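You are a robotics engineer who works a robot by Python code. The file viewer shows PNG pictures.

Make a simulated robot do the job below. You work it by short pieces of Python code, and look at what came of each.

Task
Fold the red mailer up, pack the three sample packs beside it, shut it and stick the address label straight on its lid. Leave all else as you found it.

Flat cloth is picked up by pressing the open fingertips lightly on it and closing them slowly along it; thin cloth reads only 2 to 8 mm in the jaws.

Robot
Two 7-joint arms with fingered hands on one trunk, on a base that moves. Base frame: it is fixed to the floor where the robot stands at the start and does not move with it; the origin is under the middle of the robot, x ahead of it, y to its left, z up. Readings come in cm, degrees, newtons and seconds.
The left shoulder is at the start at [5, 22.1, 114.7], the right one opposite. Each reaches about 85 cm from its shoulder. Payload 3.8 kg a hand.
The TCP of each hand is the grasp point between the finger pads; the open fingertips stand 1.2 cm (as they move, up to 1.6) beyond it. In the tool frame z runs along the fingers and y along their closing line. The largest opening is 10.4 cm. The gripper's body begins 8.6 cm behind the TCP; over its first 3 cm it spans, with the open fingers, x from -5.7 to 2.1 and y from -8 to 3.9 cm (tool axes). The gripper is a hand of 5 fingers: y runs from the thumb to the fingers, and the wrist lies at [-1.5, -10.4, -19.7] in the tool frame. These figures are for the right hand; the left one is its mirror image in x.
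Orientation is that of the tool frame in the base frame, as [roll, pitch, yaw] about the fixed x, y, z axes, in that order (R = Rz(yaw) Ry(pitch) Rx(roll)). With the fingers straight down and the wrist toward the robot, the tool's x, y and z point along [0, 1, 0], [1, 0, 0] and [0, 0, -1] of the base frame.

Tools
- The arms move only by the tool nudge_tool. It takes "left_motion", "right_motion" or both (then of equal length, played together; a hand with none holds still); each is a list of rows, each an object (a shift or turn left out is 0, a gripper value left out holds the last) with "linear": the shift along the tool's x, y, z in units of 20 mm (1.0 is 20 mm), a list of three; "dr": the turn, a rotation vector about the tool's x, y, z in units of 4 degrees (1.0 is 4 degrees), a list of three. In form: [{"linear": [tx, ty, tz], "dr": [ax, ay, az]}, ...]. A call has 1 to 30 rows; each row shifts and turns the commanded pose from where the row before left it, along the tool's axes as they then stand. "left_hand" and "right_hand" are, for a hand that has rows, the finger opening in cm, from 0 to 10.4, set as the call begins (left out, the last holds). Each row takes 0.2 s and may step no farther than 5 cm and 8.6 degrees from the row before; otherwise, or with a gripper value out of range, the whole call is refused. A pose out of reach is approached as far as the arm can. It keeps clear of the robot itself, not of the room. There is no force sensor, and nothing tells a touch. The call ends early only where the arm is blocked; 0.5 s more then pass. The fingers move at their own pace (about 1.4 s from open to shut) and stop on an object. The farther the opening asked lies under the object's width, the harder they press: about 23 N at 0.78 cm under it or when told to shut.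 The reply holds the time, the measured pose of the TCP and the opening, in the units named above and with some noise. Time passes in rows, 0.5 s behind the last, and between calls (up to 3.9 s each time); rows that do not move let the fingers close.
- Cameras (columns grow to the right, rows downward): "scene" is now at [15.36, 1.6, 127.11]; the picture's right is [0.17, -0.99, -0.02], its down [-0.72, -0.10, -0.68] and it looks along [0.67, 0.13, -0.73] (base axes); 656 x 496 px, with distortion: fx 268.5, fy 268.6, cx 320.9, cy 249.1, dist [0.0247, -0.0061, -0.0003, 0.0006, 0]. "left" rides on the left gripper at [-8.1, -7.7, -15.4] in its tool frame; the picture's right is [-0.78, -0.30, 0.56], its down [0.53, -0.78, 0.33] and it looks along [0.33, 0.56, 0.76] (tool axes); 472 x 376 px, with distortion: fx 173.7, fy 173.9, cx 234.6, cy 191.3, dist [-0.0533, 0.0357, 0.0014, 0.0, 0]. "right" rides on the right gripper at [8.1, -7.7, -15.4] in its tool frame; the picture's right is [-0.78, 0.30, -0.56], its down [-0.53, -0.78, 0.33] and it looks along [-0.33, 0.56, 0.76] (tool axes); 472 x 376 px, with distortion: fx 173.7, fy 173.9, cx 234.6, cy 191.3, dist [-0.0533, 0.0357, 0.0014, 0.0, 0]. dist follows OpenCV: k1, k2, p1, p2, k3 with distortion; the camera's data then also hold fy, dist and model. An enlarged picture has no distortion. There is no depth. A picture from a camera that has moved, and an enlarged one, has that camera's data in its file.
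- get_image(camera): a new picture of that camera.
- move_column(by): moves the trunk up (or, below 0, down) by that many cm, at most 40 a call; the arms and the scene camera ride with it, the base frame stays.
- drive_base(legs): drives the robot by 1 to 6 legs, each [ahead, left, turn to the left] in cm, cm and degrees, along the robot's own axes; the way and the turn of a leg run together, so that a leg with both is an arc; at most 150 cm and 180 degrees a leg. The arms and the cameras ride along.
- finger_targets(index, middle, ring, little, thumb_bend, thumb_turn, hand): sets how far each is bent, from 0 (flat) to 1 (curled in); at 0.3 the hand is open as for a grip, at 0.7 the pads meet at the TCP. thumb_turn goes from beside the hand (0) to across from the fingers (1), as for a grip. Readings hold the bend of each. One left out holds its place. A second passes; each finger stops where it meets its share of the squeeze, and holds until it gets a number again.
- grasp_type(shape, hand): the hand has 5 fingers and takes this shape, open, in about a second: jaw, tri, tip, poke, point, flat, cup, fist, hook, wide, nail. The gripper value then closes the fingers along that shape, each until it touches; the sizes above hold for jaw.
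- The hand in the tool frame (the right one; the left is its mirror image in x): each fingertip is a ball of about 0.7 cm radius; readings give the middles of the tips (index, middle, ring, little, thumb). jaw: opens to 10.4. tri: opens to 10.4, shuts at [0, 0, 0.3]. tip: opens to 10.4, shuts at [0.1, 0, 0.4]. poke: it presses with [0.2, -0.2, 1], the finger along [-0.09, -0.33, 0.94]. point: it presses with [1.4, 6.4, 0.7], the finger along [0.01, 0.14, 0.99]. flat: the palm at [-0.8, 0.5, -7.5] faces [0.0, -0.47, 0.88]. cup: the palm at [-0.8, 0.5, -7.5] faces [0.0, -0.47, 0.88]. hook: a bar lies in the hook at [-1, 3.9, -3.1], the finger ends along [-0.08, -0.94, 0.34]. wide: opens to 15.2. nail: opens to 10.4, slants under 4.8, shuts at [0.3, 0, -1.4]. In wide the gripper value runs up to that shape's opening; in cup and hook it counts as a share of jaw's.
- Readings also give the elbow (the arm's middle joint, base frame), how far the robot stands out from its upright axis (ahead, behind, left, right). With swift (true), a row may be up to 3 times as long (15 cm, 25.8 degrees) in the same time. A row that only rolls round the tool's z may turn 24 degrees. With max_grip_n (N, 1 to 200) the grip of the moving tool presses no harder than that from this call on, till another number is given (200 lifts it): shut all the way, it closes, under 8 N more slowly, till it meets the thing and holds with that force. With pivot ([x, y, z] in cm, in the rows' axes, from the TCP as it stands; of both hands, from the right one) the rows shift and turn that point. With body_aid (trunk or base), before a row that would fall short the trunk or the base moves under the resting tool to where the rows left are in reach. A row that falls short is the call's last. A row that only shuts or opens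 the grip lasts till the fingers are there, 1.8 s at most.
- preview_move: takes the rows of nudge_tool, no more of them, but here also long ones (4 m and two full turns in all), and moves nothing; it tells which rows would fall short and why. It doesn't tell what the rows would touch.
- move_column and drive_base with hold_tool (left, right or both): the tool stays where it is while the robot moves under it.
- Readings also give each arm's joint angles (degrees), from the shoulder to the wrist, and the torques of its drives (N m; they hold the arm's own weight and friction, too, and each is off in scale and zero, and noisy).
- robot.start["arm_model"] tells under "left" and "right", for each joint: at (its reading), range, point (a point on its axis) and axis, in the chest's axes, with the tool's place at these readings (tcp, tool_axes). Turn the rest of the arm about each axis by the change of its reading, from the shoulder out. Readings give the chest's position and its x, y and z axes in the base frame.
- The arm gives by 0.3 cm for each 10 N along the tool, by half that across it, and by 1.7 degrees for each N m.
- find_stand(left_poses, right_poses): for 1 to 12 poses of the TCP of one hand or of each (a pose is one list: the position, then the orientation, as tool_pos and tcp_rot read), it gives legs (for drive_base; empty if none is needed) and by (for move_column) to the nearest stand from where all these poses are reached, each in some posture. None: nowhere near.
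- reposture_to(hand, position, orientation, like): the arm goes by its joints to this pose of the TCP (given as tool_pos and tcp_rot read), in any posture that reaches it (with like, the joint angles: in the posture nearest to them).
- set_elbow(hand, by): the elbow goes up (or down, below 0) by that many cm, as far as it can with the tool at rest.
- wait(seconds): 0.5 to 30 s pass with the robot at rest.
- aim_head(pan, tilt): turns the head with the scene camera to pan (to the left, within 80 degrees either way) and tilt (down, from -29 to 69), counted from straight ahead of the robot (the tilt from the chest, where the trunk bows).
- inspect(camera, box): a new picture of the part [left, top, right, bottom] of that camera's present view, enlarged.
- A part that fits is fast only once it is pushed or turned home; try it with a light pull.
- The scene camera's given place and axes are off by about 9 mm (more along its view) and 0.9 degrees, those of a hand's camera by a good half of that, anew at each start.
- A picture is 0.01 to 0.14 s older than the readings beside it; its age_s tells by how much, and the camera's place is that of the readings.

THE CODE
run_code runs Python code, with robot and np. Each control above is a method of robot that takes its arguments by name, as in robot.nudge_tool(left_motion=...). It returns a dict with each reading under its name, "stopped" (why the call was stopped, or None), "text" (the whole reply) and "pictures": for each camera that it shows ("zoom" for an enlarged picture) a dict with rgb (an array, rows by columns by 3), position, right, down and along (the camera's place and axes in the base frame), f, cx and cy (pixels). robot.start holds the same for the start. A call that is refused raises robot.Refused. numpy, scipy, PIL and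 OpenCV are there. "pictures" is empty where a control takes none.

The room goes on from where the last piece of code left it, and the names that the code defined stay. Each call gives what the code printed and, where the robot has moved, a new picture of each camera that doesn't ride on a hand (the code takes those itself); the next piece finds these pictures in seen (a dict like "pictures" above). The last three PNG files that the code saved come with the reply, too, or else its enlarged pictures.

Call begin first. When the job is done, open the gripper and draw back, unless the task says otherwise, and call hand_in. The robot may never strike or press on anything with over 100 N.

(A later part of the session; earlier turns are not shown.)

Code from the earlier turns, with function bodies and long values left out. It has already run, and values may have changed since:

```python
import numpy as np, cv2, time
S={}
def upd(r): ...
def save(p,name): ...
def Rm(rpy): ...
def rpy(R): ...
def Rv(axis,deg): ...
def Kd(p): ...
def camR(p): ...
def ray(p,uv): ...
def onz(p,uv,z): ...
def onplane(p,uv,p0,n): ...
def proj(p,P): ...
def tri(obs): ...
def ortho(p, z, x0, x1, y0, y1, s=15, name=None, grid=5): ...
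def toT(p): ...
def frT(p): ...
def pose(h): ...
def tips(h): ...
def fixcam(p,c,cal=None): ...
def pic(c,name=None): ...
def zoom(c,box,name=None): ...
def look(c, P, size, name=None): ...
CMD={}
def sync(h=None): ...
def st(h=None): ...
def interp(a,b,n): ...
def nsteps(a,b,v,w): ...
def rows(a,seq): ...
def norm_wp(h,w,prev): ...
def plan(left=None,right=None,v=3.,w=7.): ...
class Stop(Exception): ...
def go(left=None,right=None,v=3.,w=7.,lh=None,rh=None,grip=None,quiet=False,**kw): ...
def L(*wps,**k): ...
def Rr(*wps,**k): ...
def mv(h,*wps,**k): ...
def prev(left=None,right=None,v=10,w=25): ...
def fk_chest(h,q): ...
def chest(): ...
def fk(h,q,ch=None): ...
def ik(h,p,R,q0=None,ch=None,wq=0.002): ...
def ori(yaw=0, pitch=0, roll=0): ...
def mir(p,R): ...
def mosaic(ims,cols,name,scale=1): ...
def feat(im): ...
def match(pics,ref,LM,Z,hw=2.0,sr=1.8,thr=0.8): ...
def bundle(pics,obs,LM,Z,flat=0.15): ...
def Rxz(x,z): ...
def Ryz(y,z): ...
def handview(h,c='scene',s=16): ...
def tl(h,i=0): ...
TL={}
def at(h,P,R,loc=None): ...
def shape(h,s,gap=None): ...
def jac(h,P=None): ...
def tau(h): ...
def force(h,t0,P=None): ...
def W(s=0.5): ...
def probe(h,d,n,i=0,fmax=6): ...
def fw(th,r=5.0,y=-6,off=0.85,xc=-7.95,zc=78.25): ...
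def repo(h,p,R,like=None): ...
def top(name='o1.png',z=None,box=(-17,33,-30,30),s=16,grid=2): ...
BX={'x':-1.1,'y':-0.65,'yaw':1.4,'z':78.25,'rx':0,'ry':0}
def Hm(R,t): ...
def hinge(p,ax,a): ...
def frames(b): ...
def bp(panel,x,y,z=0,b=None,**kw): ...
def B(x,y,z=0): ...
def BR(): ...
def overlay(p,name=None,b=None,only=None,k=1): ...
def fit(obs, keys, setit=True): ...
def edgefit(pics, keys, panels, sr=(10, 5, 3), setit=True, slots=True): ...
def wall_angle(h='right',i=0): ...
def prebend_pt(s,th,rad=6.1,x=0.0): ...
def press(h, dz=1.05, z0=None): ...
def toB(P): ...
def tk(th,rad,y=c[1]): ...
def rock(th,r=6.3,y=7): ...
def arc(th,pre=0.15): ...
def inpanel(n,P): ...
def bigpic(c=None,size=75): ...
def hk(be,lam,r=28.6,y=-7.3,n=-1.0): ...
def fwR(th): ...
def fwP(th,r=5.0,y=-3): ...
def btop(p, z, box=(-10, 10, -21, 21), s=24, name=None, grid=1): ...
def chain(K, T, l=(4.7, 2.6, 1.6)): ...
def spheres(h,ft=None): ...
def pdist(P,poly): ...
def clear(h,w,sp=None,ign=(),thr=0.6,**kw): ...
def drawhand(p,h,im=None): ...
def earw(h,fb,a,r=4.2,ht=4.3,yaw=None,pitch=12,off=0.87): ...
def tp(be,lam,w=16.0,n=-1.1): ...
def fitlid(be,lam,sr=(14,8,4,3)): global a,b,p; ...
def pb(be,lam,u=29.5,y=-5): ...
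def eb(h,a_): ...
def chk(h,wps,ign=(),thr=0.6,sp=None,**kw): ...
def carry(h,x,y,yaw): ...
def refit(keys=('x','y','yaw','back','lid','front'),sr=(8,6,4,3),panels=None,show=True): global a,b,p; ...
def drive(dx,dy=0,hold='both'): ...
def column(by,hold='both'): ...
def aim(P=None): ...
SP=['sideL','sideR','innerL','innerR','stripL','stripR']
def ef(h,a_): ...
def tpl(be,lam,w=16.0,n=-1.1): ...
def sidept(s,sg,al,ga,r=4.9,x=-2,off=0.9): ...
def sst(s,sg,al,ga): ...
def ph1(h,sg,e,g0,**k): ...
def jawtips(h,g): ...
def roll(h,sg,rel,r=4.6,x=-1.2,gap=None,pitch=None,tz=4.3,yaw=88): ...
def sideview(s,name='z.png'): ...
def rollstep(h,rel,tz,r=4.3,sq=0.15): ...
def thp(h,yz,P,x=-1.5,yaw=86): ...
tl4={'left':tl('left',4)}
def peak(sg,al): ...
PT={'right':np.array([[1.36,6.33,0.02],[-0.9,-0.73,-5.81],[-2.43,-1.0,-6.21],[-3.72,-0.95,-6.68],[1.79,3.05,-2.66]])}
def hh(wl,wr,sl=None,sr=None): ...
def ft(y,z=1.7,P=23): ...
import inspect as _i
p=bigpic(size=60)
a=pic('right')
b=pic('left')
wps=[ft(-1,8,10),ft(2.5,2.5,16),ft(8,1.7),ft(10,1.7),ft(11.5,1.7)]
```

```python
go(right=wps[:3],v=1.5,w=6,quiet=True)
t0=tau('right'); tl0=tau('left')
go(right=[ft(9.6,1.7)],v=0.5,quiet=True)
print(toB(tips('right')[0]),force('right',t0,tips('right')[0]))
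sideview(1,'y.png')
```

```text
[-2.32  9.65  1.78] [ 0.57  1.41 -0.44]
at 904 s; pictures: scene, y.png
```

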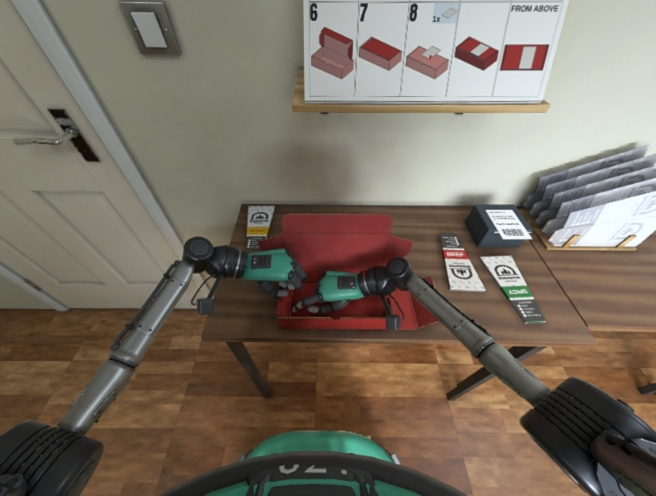

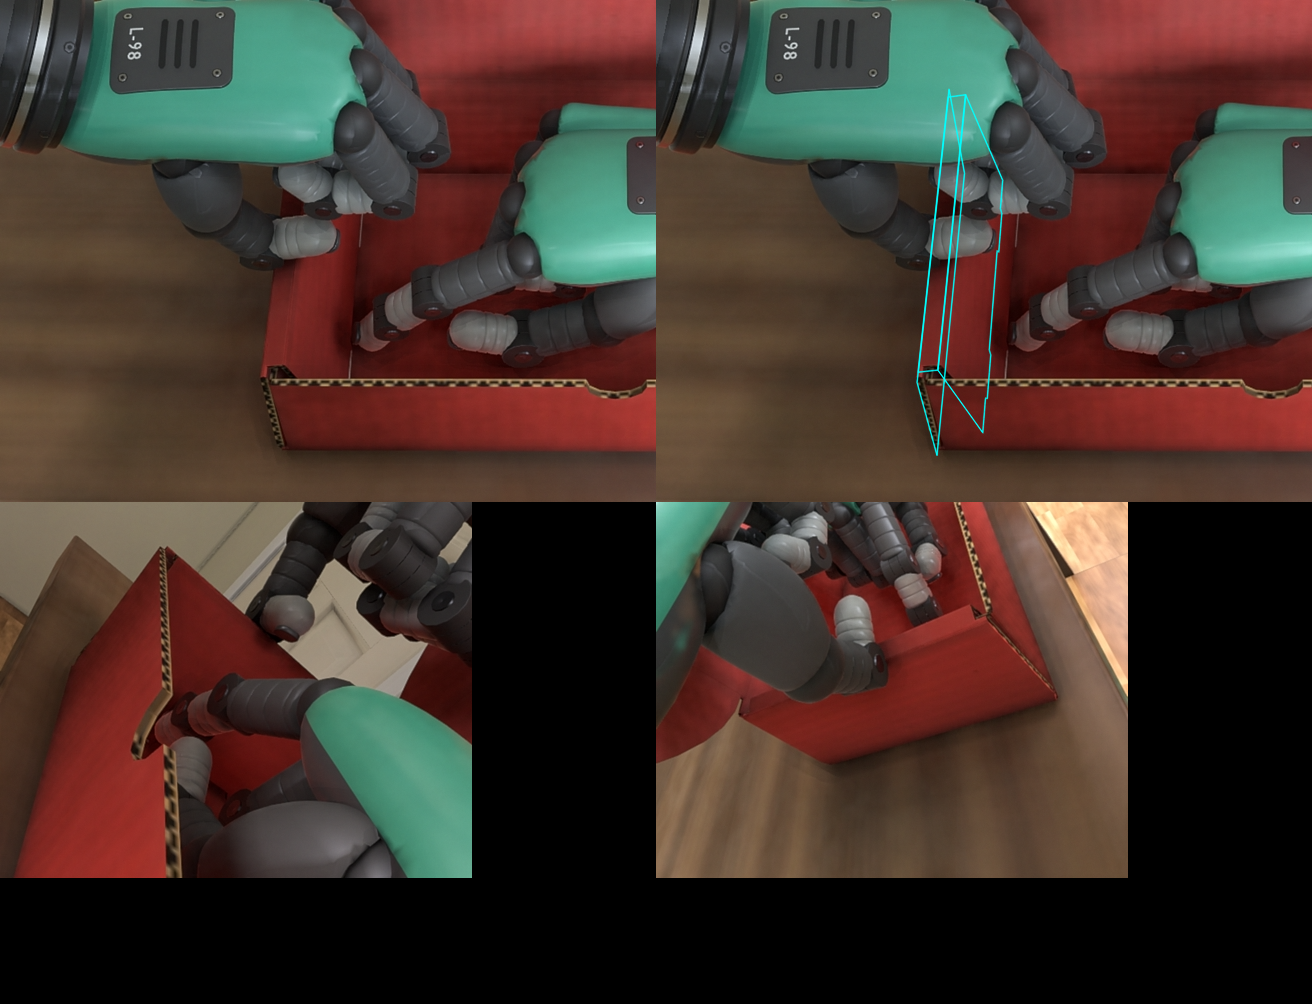

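```python
for y in [10.1,10.5,10.9,11.3,11.6]:
    go(right=[ft(y,1.6)],v=0.4,quiet=True)
    F=force('right',t0,tips('right')[0])
    print(y,toB(tips('right')[0]),F,force('left',tl0,tips('left')[4]))
    if abs(F[1])>16: break
sideview(1,'y.png')
```

```text
10.1 [-2.22 10.12  1.96] [ 0.85  1.45 -0.22] [ 0.45 -0.62 -0.85]
10.5 [-2.42 10.15  1.56] [ 0.48  4.61 -2.02] [-0.2  -0.19  0.13]
10.9 [-2.37 10.18  1.65] [ 1.87  9.15 -4.63] [-0.   -0.79  0.17]
11.3 [-2.1  10.47  1.82] [ 2.44 12.68 -5.03] [-0.35 -0.62  0.22]
11.6 [-2.23 10.69  1.61] [ 2.4  15.14 -6.44] [-0.09 -1.41  0.06]
at 907 s; pictures: scene, y.png
```

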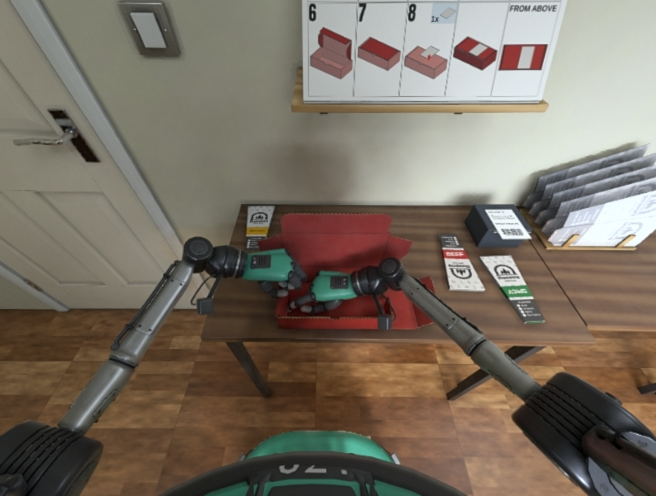

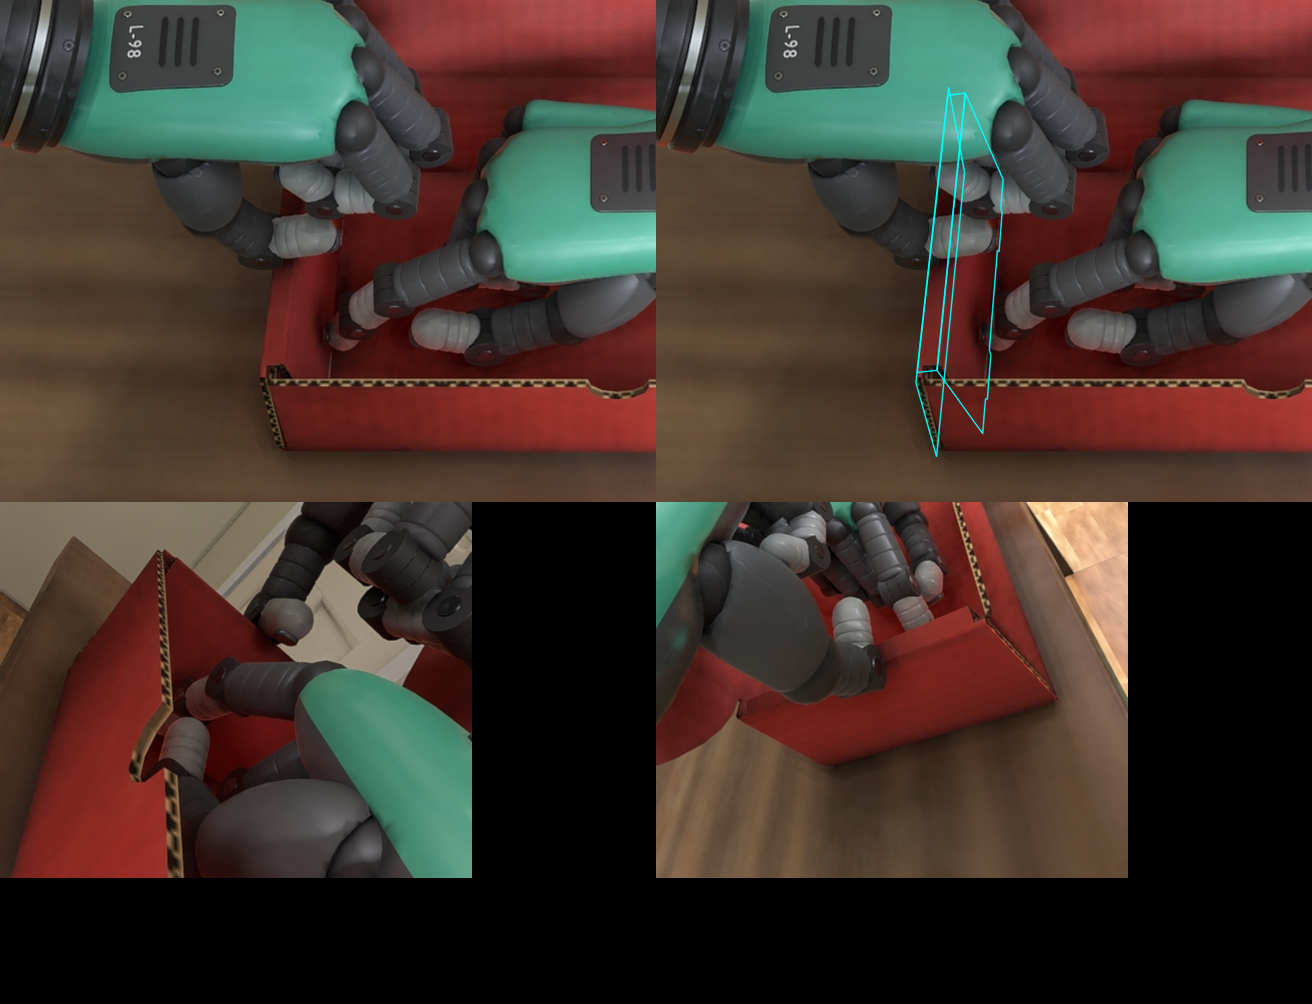

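```python
for y in [11.9,12.2,12.5,12.8]:
    go(right=[ft(y,1.5)],v=0.4,quiet=True)
    F=force('right',t0,tips('right')[0])
    print(y,toB(tips('right')[0]),F,force('left',tl0,tips('left')[4]),hh(pose('left'),pose('right')))
    if abs(F[1])>24: break
sideview(1,'y.png')
```

```text
11.9 [-2.28 10.91  1.53] [ 2.22 22.05 -6.28] [-0.65 -2.76  0.26] ('middle1', 'middle1', np.float64(2.5))
12.2 [-2.32 10.86  1.65] [ 3.36 24.22 -7.01] [ 0.1  -3.95 -0.41] ('middle1', 'middle1', np.float64(2.4))
at 909 s; pictures: scene, y.png
```

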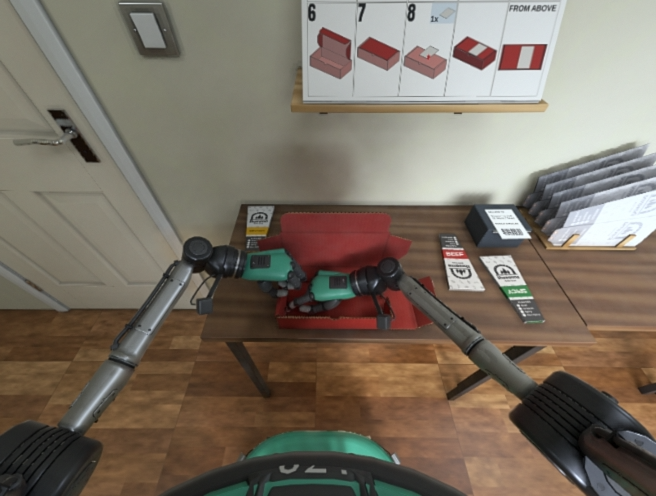

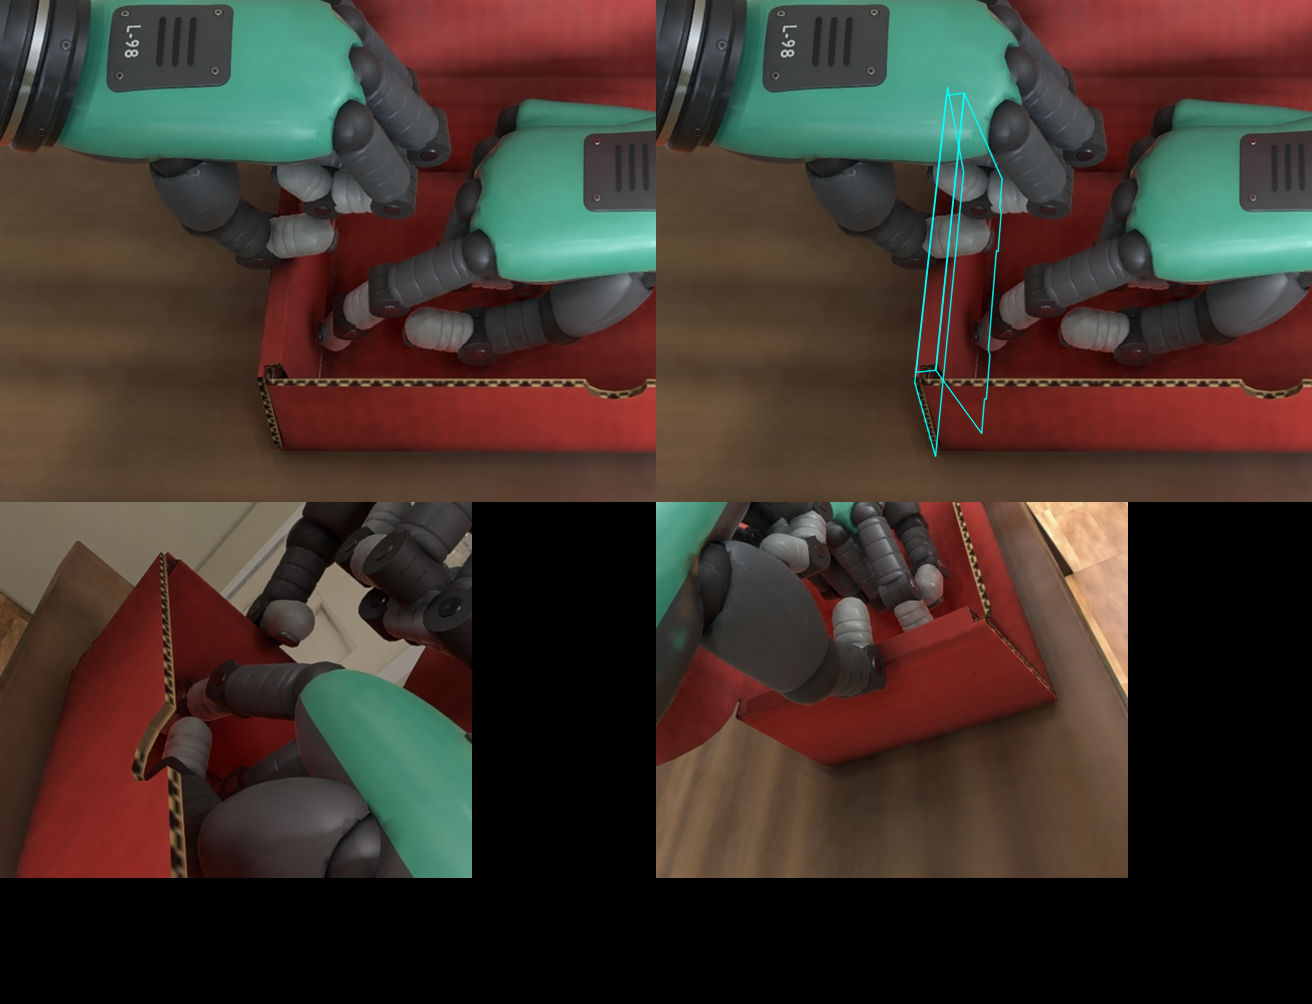

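```python
p=look('scene',B(1,12,1),12)
q=look('scene',B(-3,12,1),9)
BX.update(stripL=88,innerL=90)
mosaic([p,overlay(p,only=['innerL','base']),q,overlay(q,only=['innerL','base'])],2,'y.png')
```

```text
at 909 s; pictures: y.png
```

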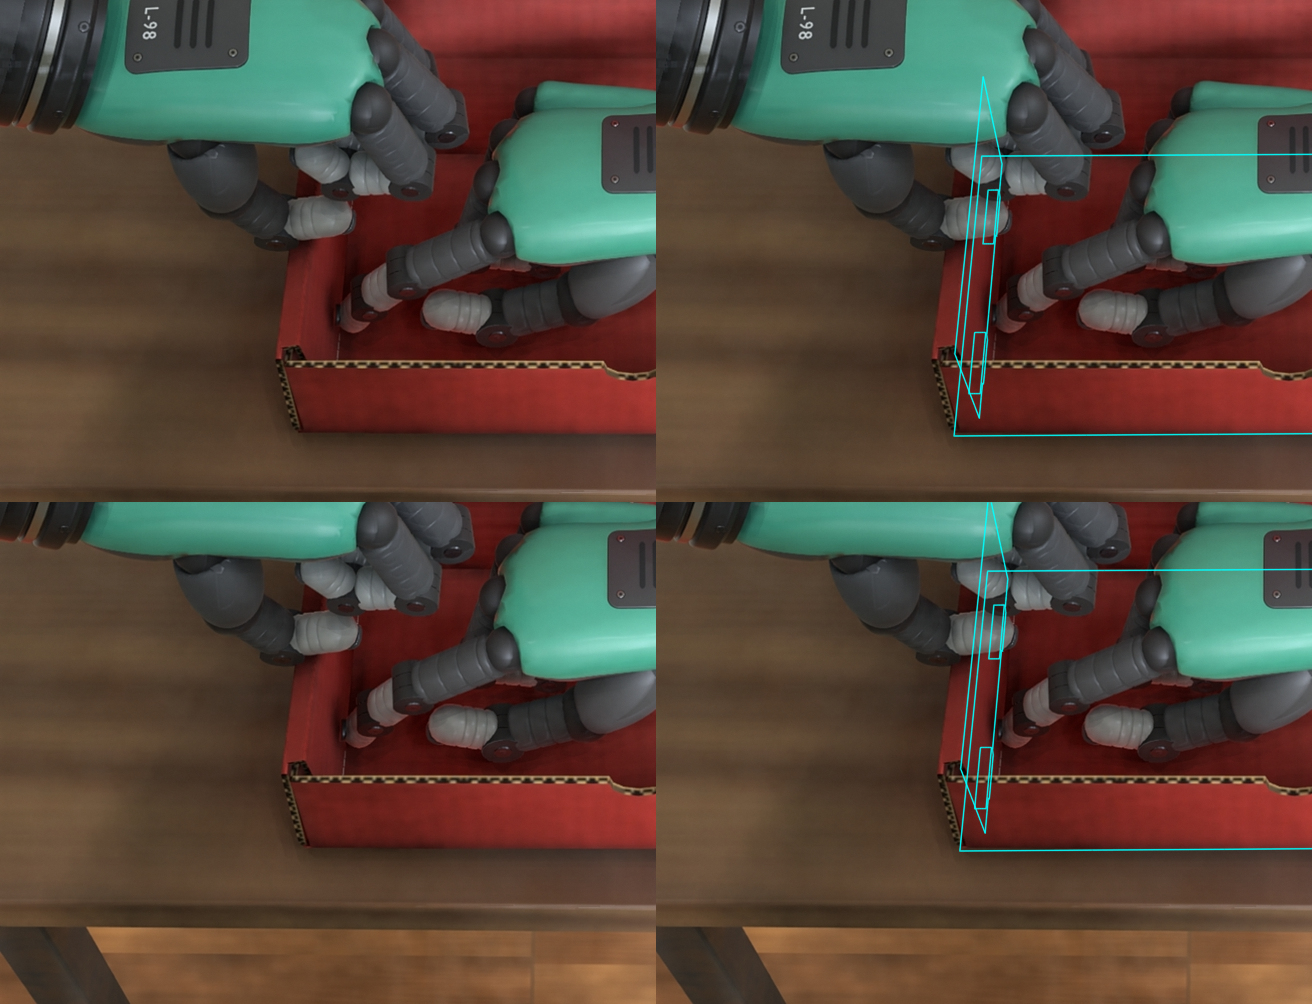

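```python
pl=CMD['left'] if isinstance(CMD['left'],tuple) else tuple(CMD['left'])
print(pl[0])
go(left=[pl[0]+np.array([0,0,0.25])],v=0.3,quiet=True)
print(toB(tips('right')[0]),force('right',t0,tips('right')[0]),force('left',tl0,tips('left')[4]),toB(tips('left')[4]))
for y in [12.45,12.7]:
    go(right=[ft(y,1.5)],v=0.4,quiet=True)
    F=force('right',t0,tips('right')[0])
    print(y,toB(tips('right')[0]),F,force('left',tl0,tips('left')[4]),toB(tips('left')[4]))
    if abs(F[1])>30: break
p=look('scene',B(1,12,1),12)
q=look('left',B(0,12,3),20)
mosaic([p,overlay(p,only=['innerL','base']),q,look('right',B(0,12,4),16)],2,'y.png')
```

```text
[-2.43  5.4  84.38]
[-1.97 11.22  1.53] [ 3.16 23.23 -4.56] [-1.83 -5.13  4.24] [-1.21 11.47  7.66]
12.45 [-1.87 11.18  1.4 ] [ 2.58 26.14 -4.47] [-2.33 -5.77  4.25] [-1.18 11.5   7.73]
12.7 [-1.98 11.94  1.36] [ 1.78 23.67 -1.58] [-2.99 -6.87  3.42] [-0.85 11.64  7.61]
at 911 s; pictures: scene, y.png
```

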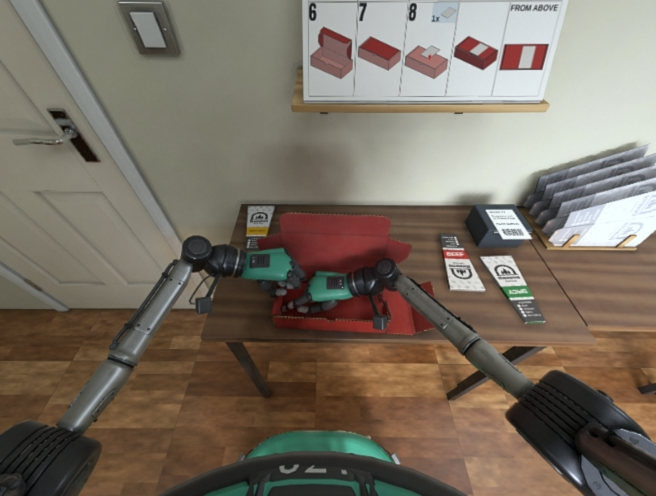

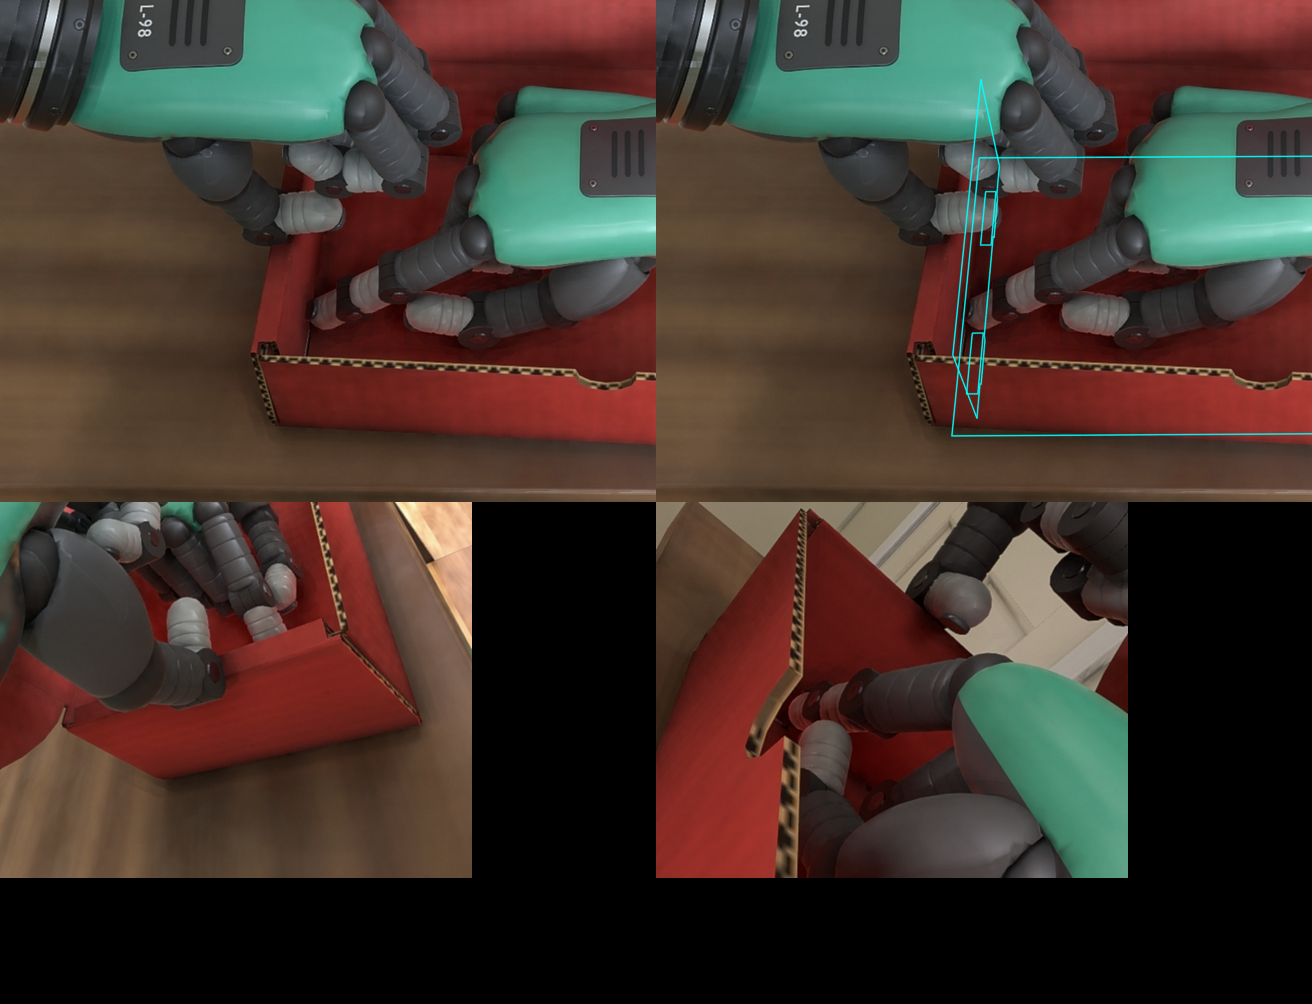

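```python
pl=CMD['left']
go(left=[pl[0]+np.array([0,0.2,-0.4])],v=0.3,quiet=True)
print(toB(tips('right')[0]),force('right',t0,tips('right')[0]),force('left',tl0,tips('left')[4]),toB(tips('left')[4]))
go(right=[ft(11.5,1.7),ft(9.5,2.0),ft(6,3,20),ft(2.5,4,16)],v=0.8,quiet=True)
print(force('left',tl0,tips('left')[4]),toB(tips('left')[4]))
p=look('scene',B(1,12,1),12)
q=look('left',B(0,12,3),20)
mosaic([p,overlay(p,only=['innerL','base']),q,look('right',B(0,12,2),16)],2,'y.png')
```

```text
[-1.92 12.01  1.74] [-0.08 15.83 -1.59] [-2.44 -3.54 -2.19] [-1.07 11.72  7.61]
[-0.9  -2.75 -3.32] [-1.11 11.76  7.6 ]
at 915 s; pictures: scene, y.png
```

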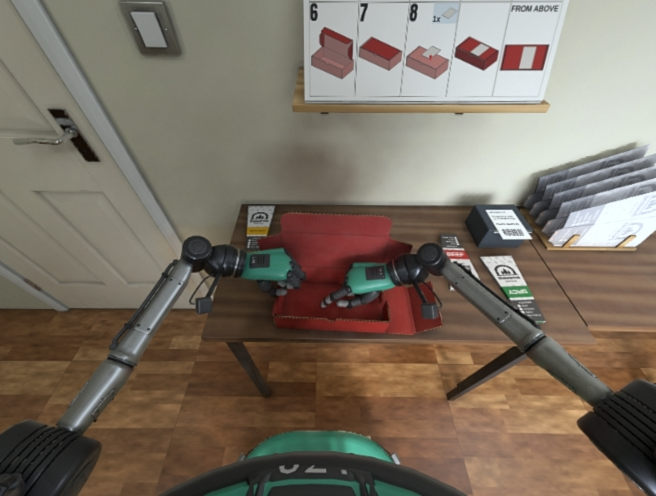

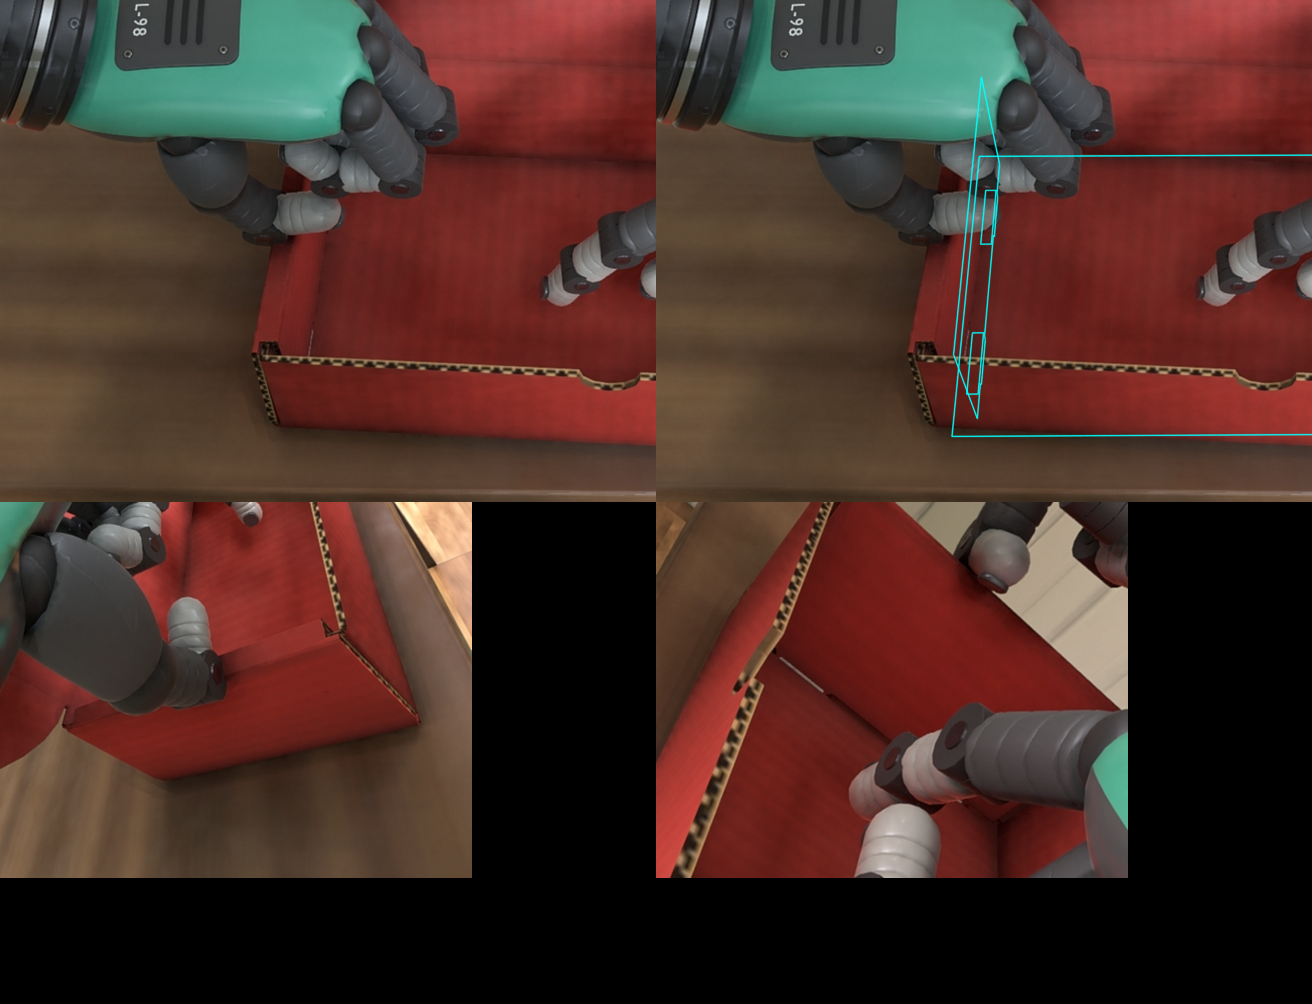

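```python
go(right=[ft(0,8,10)],v=1.2,quiet=True)
a0=look('right',B(0,12,2),16)
pl=CMD['left']
go(left=[pl[0]+np.array([0,0.3,0.9])],v=0.2,quiet=True)
a1=look('right',B(0,12,2),16)
print(force('left',tl0,tips('left')[4]),toB(tips('left')[4]))
pl=CMD['left']
go(left=[pl[0]+np.array([0,0.2,0.9])],v=0.2,quiet=True)
a2=look('right',B(0,12,2),16)
print(force('left',tl0,tips('left')[4]),toB(tips('left')[4]))
p=look('scene',B(1,12,1),12)
mosaic([a0,a1,a2,p],2,'y.png')
```

```text
[-3.8   3.44 13.74] [-1.03 11.78  7.66]
[-3.7   9.14 25.46] [-1.2  11.63  8.1 ]
at 920 s; pictures: scene, y.png
```

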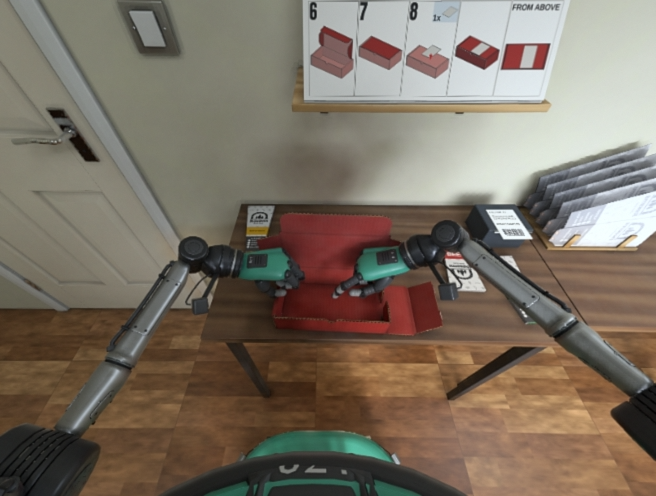

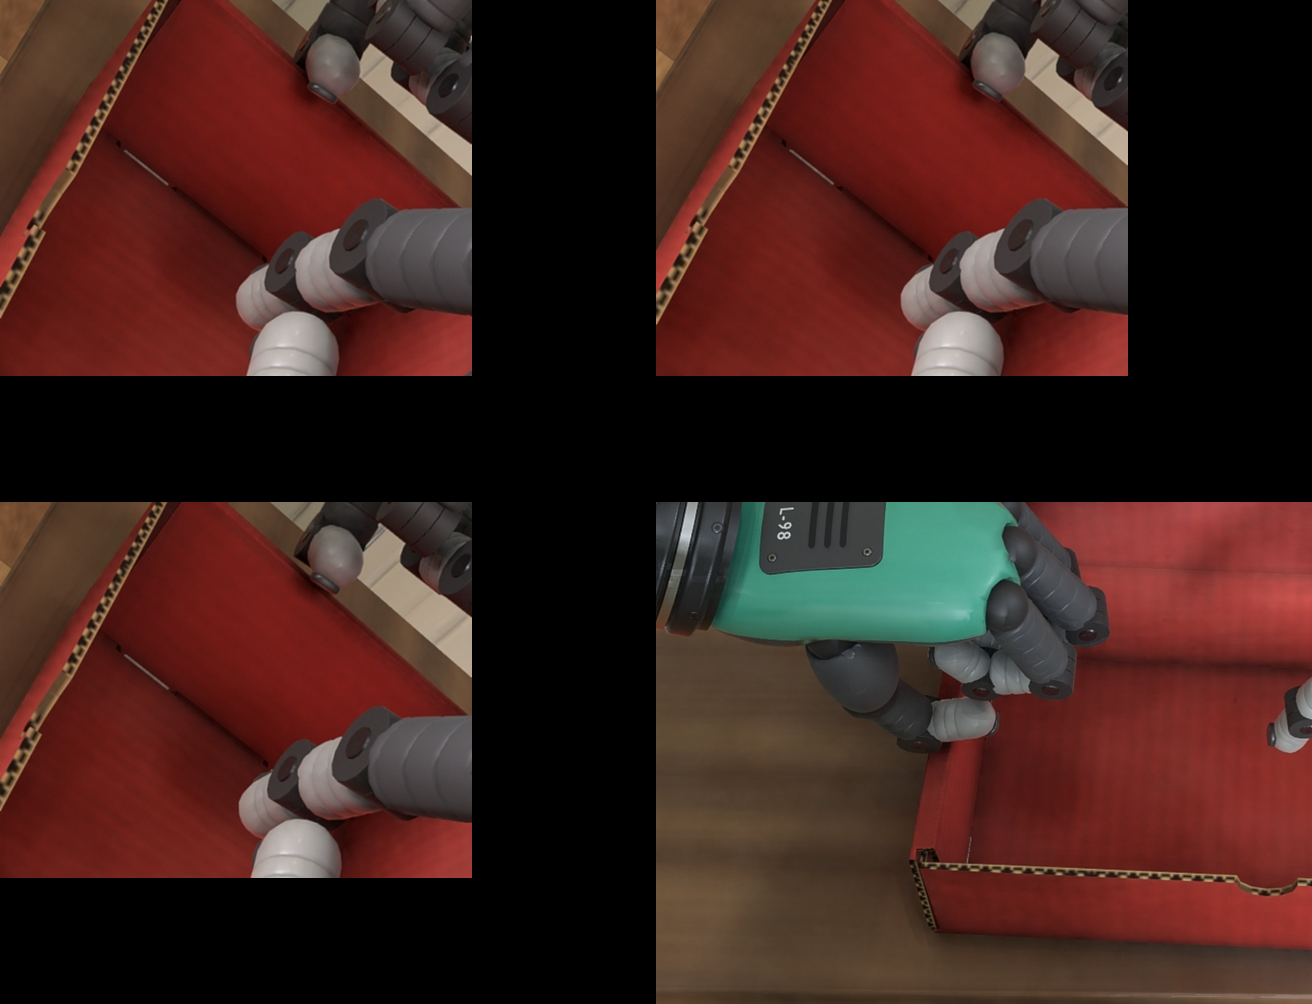

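```python
pl=CMD['left']
go(left=[pl[0]+np.array([0,0.3,1.0])],v=0.25,quiet=True)
a1=look('right',B(0,12,2),16)
pl=CMD['left']
go(left=[pl[0]+np.array([0,3,5])],right=[ft(-3,11,5)],v=1,quiet=True)
a2=look('right',B(0,12,2),16)
p=look('scene',B(1,12,1),12)
mosaic([a1,a2,p,look('left',B(0,12,3),20)],2,'y.png')
```

```text
at 924 s; pictures: scene, y.png
```

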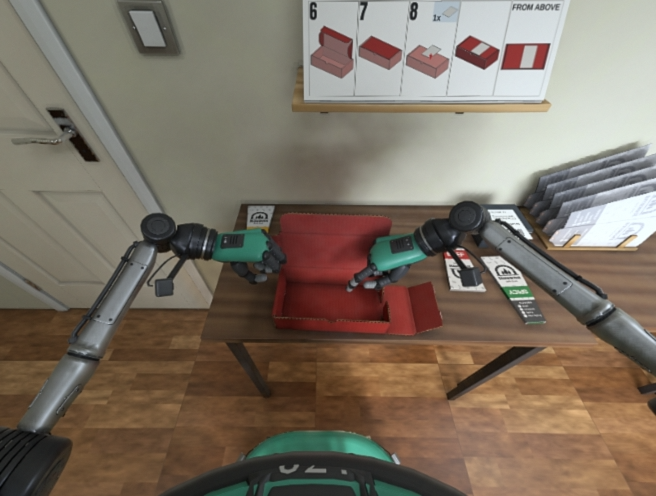

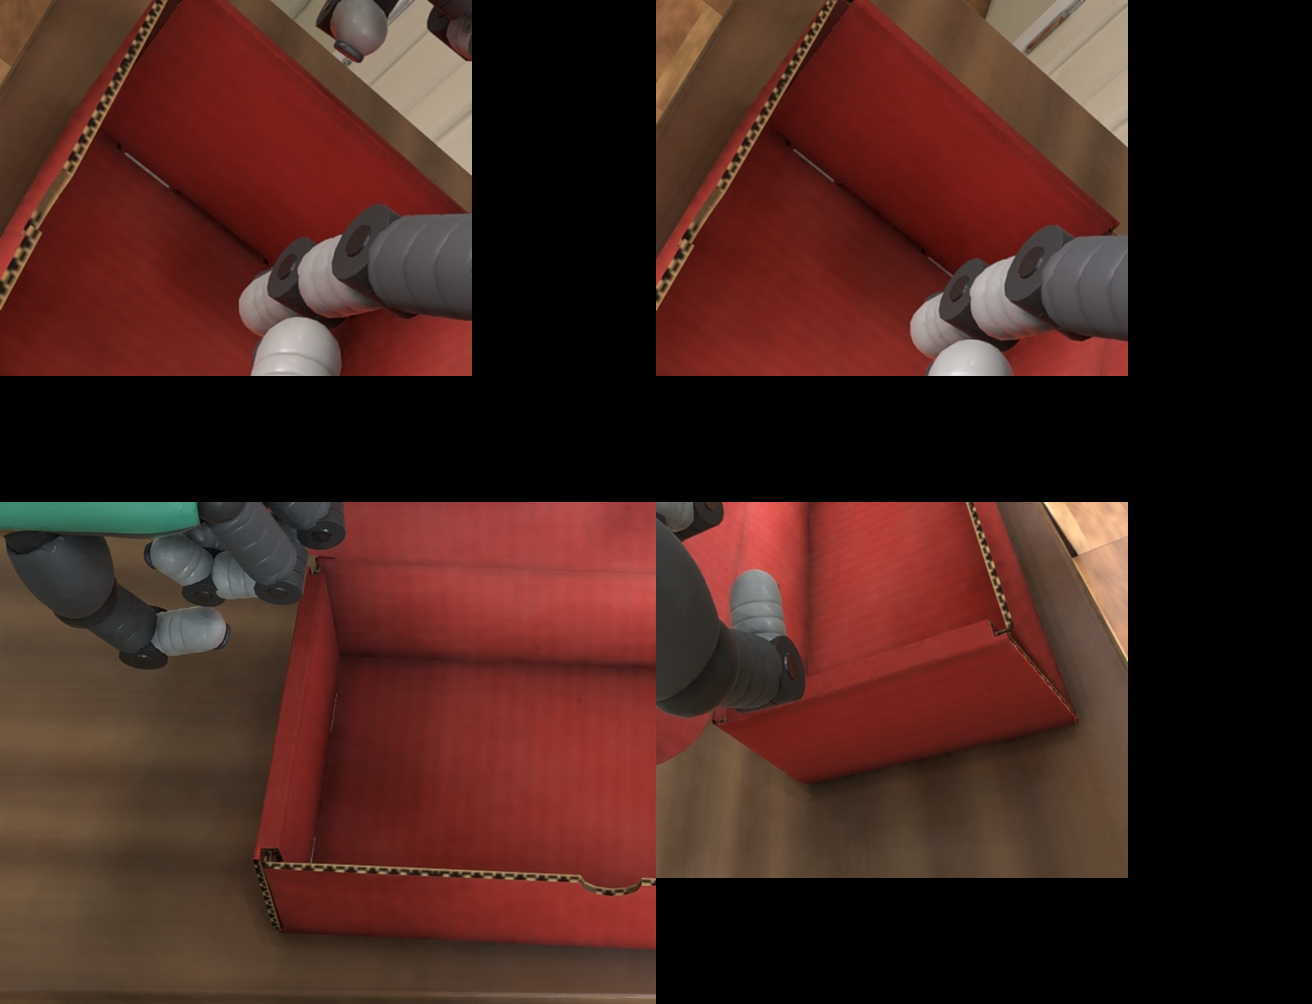

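```python
BX.update(y=-1.9,yaw=-2.5,x=-1.6,stripL=90,innerL=90,front=90,back=89)
refit(('x','y','yaw'),sr=(8,6,4,3),panels=['sideR','stripR','innerR','front','sideL'])
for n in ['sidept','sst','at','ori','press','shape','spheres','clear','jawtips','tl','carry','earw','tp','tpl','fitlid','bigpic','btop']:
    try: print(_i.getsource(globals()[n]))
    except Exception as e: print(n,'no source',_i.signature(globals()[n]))
print(tl4, TL, PT)
print(S['left_finger_bends'] if 'left_finger_bends' in S else list(S.keys()))
```

```text
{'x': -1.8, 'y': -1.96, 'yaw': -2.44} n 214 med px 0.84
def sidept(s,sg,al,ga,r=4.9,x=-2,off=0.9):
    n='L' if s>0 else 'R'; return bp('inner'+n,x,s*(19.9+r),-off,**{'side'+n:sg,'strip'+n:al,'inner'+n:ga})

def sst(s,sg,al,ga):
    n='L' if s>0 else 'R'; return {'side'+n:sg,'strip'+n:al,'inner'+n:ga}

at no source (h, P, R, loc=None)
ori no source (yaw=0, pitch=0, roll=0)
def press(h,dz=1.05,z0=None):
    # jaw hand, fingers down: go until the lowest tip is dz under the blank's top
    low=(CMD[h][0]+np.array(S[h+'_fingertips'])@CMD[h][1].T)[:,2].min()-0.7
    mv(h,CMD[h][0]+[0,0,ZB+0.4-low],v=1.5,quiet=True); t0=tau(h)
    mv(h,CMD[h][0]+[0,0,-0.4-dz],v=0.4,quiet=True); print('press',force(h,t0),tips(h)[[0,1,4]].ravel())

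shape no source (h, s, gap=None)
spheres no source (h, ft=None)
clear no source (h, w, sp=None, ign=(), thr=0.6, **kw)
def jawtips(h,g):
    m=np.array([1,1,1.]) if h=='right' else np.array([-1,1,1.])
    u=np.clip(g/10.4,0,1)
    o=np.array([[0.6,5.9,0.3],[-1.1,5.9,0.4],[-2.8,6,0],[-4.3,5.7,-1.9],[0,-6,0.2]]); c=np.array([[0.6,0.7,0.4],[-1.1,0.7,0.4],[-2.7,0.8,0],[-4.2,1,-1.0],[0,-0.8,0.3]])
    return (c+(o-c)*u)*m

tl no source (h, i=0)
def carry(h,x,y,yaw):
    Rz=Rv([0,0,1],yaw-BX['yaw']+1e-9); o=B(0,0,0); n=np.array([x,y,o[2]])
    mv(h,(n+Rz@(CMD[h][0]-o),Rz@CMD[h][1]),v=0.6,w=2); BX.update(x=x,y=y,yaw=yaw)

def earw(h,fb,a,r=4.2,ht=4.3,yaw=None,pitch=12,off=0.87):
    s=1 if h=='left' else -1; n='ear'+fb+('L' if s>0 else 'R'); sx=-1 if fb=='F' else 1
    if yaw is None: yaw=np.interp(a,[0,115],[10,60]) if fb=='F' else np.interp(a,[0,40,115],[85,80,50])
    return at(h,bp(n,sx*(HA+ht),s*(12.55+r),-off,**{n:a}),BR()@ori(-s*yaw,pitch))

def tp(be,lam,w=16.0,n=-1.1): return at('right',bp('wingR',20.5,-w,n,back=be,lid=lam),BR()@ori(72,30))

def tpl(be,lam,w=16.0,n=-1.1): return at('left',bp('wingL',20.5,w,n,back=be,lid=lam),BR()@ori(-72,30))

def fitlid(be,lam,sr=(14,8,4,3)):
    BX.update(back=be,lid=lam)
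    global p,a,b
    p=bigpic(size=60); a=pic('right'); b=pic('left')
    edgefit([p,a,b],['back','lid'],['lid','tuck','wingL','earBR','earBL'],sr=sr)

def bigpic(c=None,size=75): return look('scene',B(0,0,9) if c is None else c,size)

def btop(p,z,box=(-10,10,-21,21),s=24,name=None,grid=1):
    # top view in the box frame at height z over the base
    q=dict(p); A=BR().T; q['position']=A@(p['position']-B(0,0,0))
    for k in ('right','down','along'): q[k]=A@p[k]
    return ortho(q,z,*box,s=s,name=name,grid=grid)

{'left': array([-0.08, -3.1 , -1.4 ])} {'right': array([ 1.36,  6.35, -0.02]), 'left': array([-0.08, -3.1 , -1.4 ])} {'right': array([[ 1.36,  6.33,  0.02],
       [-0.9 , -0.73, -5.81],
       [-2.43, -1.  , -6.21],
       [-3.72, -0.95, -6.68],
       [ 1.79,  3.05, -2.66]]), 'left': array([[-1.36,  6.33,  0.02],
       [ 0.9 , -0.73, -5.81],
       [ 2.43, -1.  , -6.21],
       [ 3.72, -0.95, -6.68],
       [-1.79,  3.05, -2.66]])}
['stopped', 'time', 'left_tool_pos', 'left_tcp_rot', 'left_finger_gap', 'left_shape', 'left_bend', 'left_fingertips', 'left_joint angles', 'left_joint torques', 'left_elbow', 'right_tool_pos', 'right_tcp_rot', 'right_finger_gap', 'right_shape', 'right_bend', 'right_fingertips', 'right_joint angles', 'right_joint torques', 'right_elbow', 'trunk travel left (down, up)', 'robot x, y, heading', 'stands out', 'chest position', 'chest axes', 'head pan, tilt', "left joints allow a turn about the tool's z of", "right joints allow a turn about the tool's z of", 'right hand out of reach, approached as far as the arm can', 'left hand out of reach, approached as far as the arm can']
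at 924 s; pictures: z.png
```

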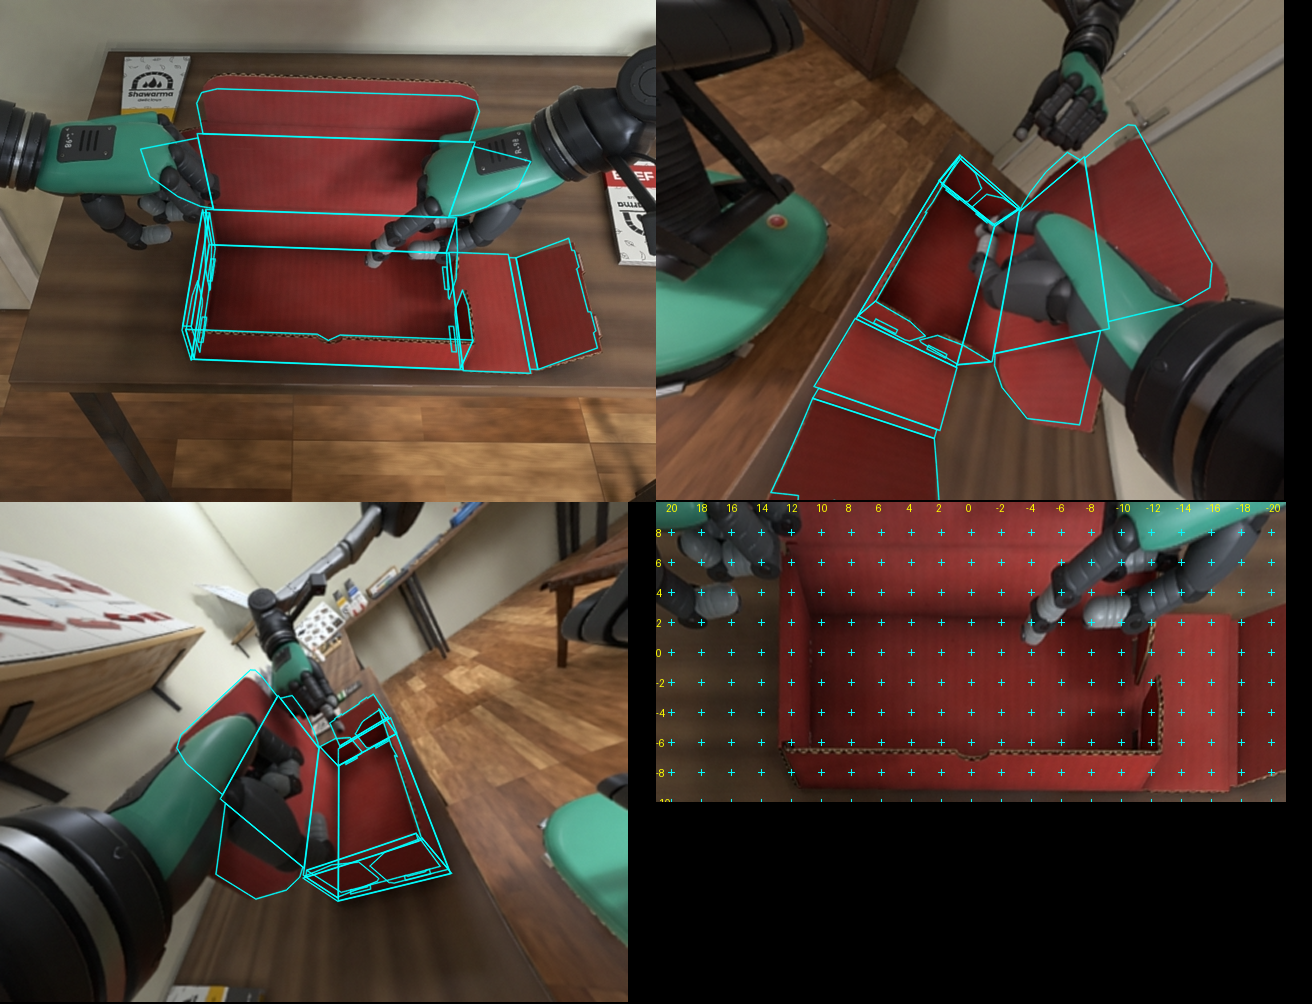

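```python
import linecache
BX.update(back=85,front=88)
names={}
for n in ['ph1','roll','rollstep','peak','thp','ft','sidept','prebend_pt','jawtips']:
    names[n]=globals()[n].__code__.co_filename
print(names)
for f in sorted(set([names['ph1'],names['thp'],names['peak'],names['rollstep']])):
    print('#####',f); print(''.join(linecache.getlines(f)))
```

```text
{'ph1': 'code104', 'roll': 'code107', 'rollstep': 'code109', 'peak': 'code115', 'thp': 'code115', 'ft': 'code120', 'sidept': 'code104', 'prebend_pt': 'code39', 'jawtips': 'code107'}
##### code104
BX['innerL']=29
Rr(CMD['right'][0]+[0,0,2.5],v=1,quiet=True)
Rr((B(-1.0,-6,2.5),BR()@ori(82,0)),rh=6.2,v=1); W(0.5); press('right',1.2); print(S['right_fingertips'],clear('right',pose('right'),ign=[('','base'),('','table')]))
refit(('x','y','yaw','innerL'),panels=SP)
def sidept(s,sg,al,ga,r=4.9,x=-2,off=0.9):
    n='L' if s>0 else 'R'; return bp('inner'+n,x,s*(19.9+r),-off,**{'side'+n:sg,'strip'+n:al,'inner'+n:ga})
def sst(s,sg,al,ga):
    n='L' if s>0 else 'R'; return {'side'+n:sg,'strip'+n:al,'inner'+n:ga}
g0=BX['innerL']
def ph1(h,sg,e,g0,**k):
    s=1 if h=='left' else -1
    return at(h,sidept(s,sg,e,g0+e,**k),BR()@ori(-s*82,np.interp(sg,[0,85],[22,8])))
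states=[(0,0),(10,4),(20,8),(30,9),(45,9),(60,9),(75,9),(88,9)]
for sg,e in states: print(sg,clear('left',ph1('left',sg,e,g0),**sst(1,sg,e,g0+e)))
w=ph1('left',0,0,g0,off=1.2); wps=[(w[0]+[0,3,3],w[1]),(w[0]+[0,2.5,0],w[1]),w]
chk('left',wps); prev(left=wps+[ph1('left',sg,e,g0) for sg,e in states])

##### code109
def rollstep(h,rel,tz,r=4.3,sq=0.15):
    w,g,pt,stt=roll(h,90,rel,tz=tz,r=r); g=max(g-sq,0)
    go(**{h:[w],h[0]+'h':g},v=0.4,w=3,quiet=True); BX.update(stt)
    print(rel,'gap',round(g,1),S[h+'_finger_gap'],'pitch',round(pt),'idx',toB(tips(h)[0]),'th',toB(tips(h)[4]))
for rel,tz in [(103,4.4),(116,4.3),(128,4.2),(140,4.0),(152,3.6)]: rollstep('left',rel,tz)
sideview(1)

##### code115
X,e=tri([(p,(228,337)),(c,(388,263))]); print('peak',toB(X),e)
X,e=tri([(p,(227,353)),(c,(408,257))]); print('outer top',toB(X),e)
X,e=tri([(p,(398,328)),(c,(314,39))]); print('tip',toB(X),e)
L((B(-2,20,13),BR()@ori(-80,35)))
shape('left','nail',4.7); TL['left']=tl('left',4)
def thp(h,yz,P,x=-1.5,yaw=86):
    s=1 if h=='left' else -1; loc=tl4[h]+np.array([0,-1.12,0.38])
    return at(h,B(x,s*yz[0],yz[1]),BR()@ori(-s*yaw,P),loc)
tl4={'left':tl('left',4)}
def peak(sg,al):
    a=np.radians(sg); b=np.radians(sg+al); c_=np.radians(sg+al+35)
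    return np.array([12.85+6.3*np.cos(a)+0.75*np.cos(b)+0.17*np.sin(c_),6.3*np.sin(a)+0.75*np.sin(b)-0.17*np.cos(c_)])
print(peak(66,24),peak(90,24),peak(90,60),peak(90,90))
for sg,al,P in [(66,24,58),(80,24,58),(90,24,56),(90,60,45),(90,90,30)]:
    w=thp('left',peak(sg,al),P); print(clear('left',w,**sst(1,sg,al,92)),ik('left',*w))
at 924 s; pictures: none, as the robot has not moved
```

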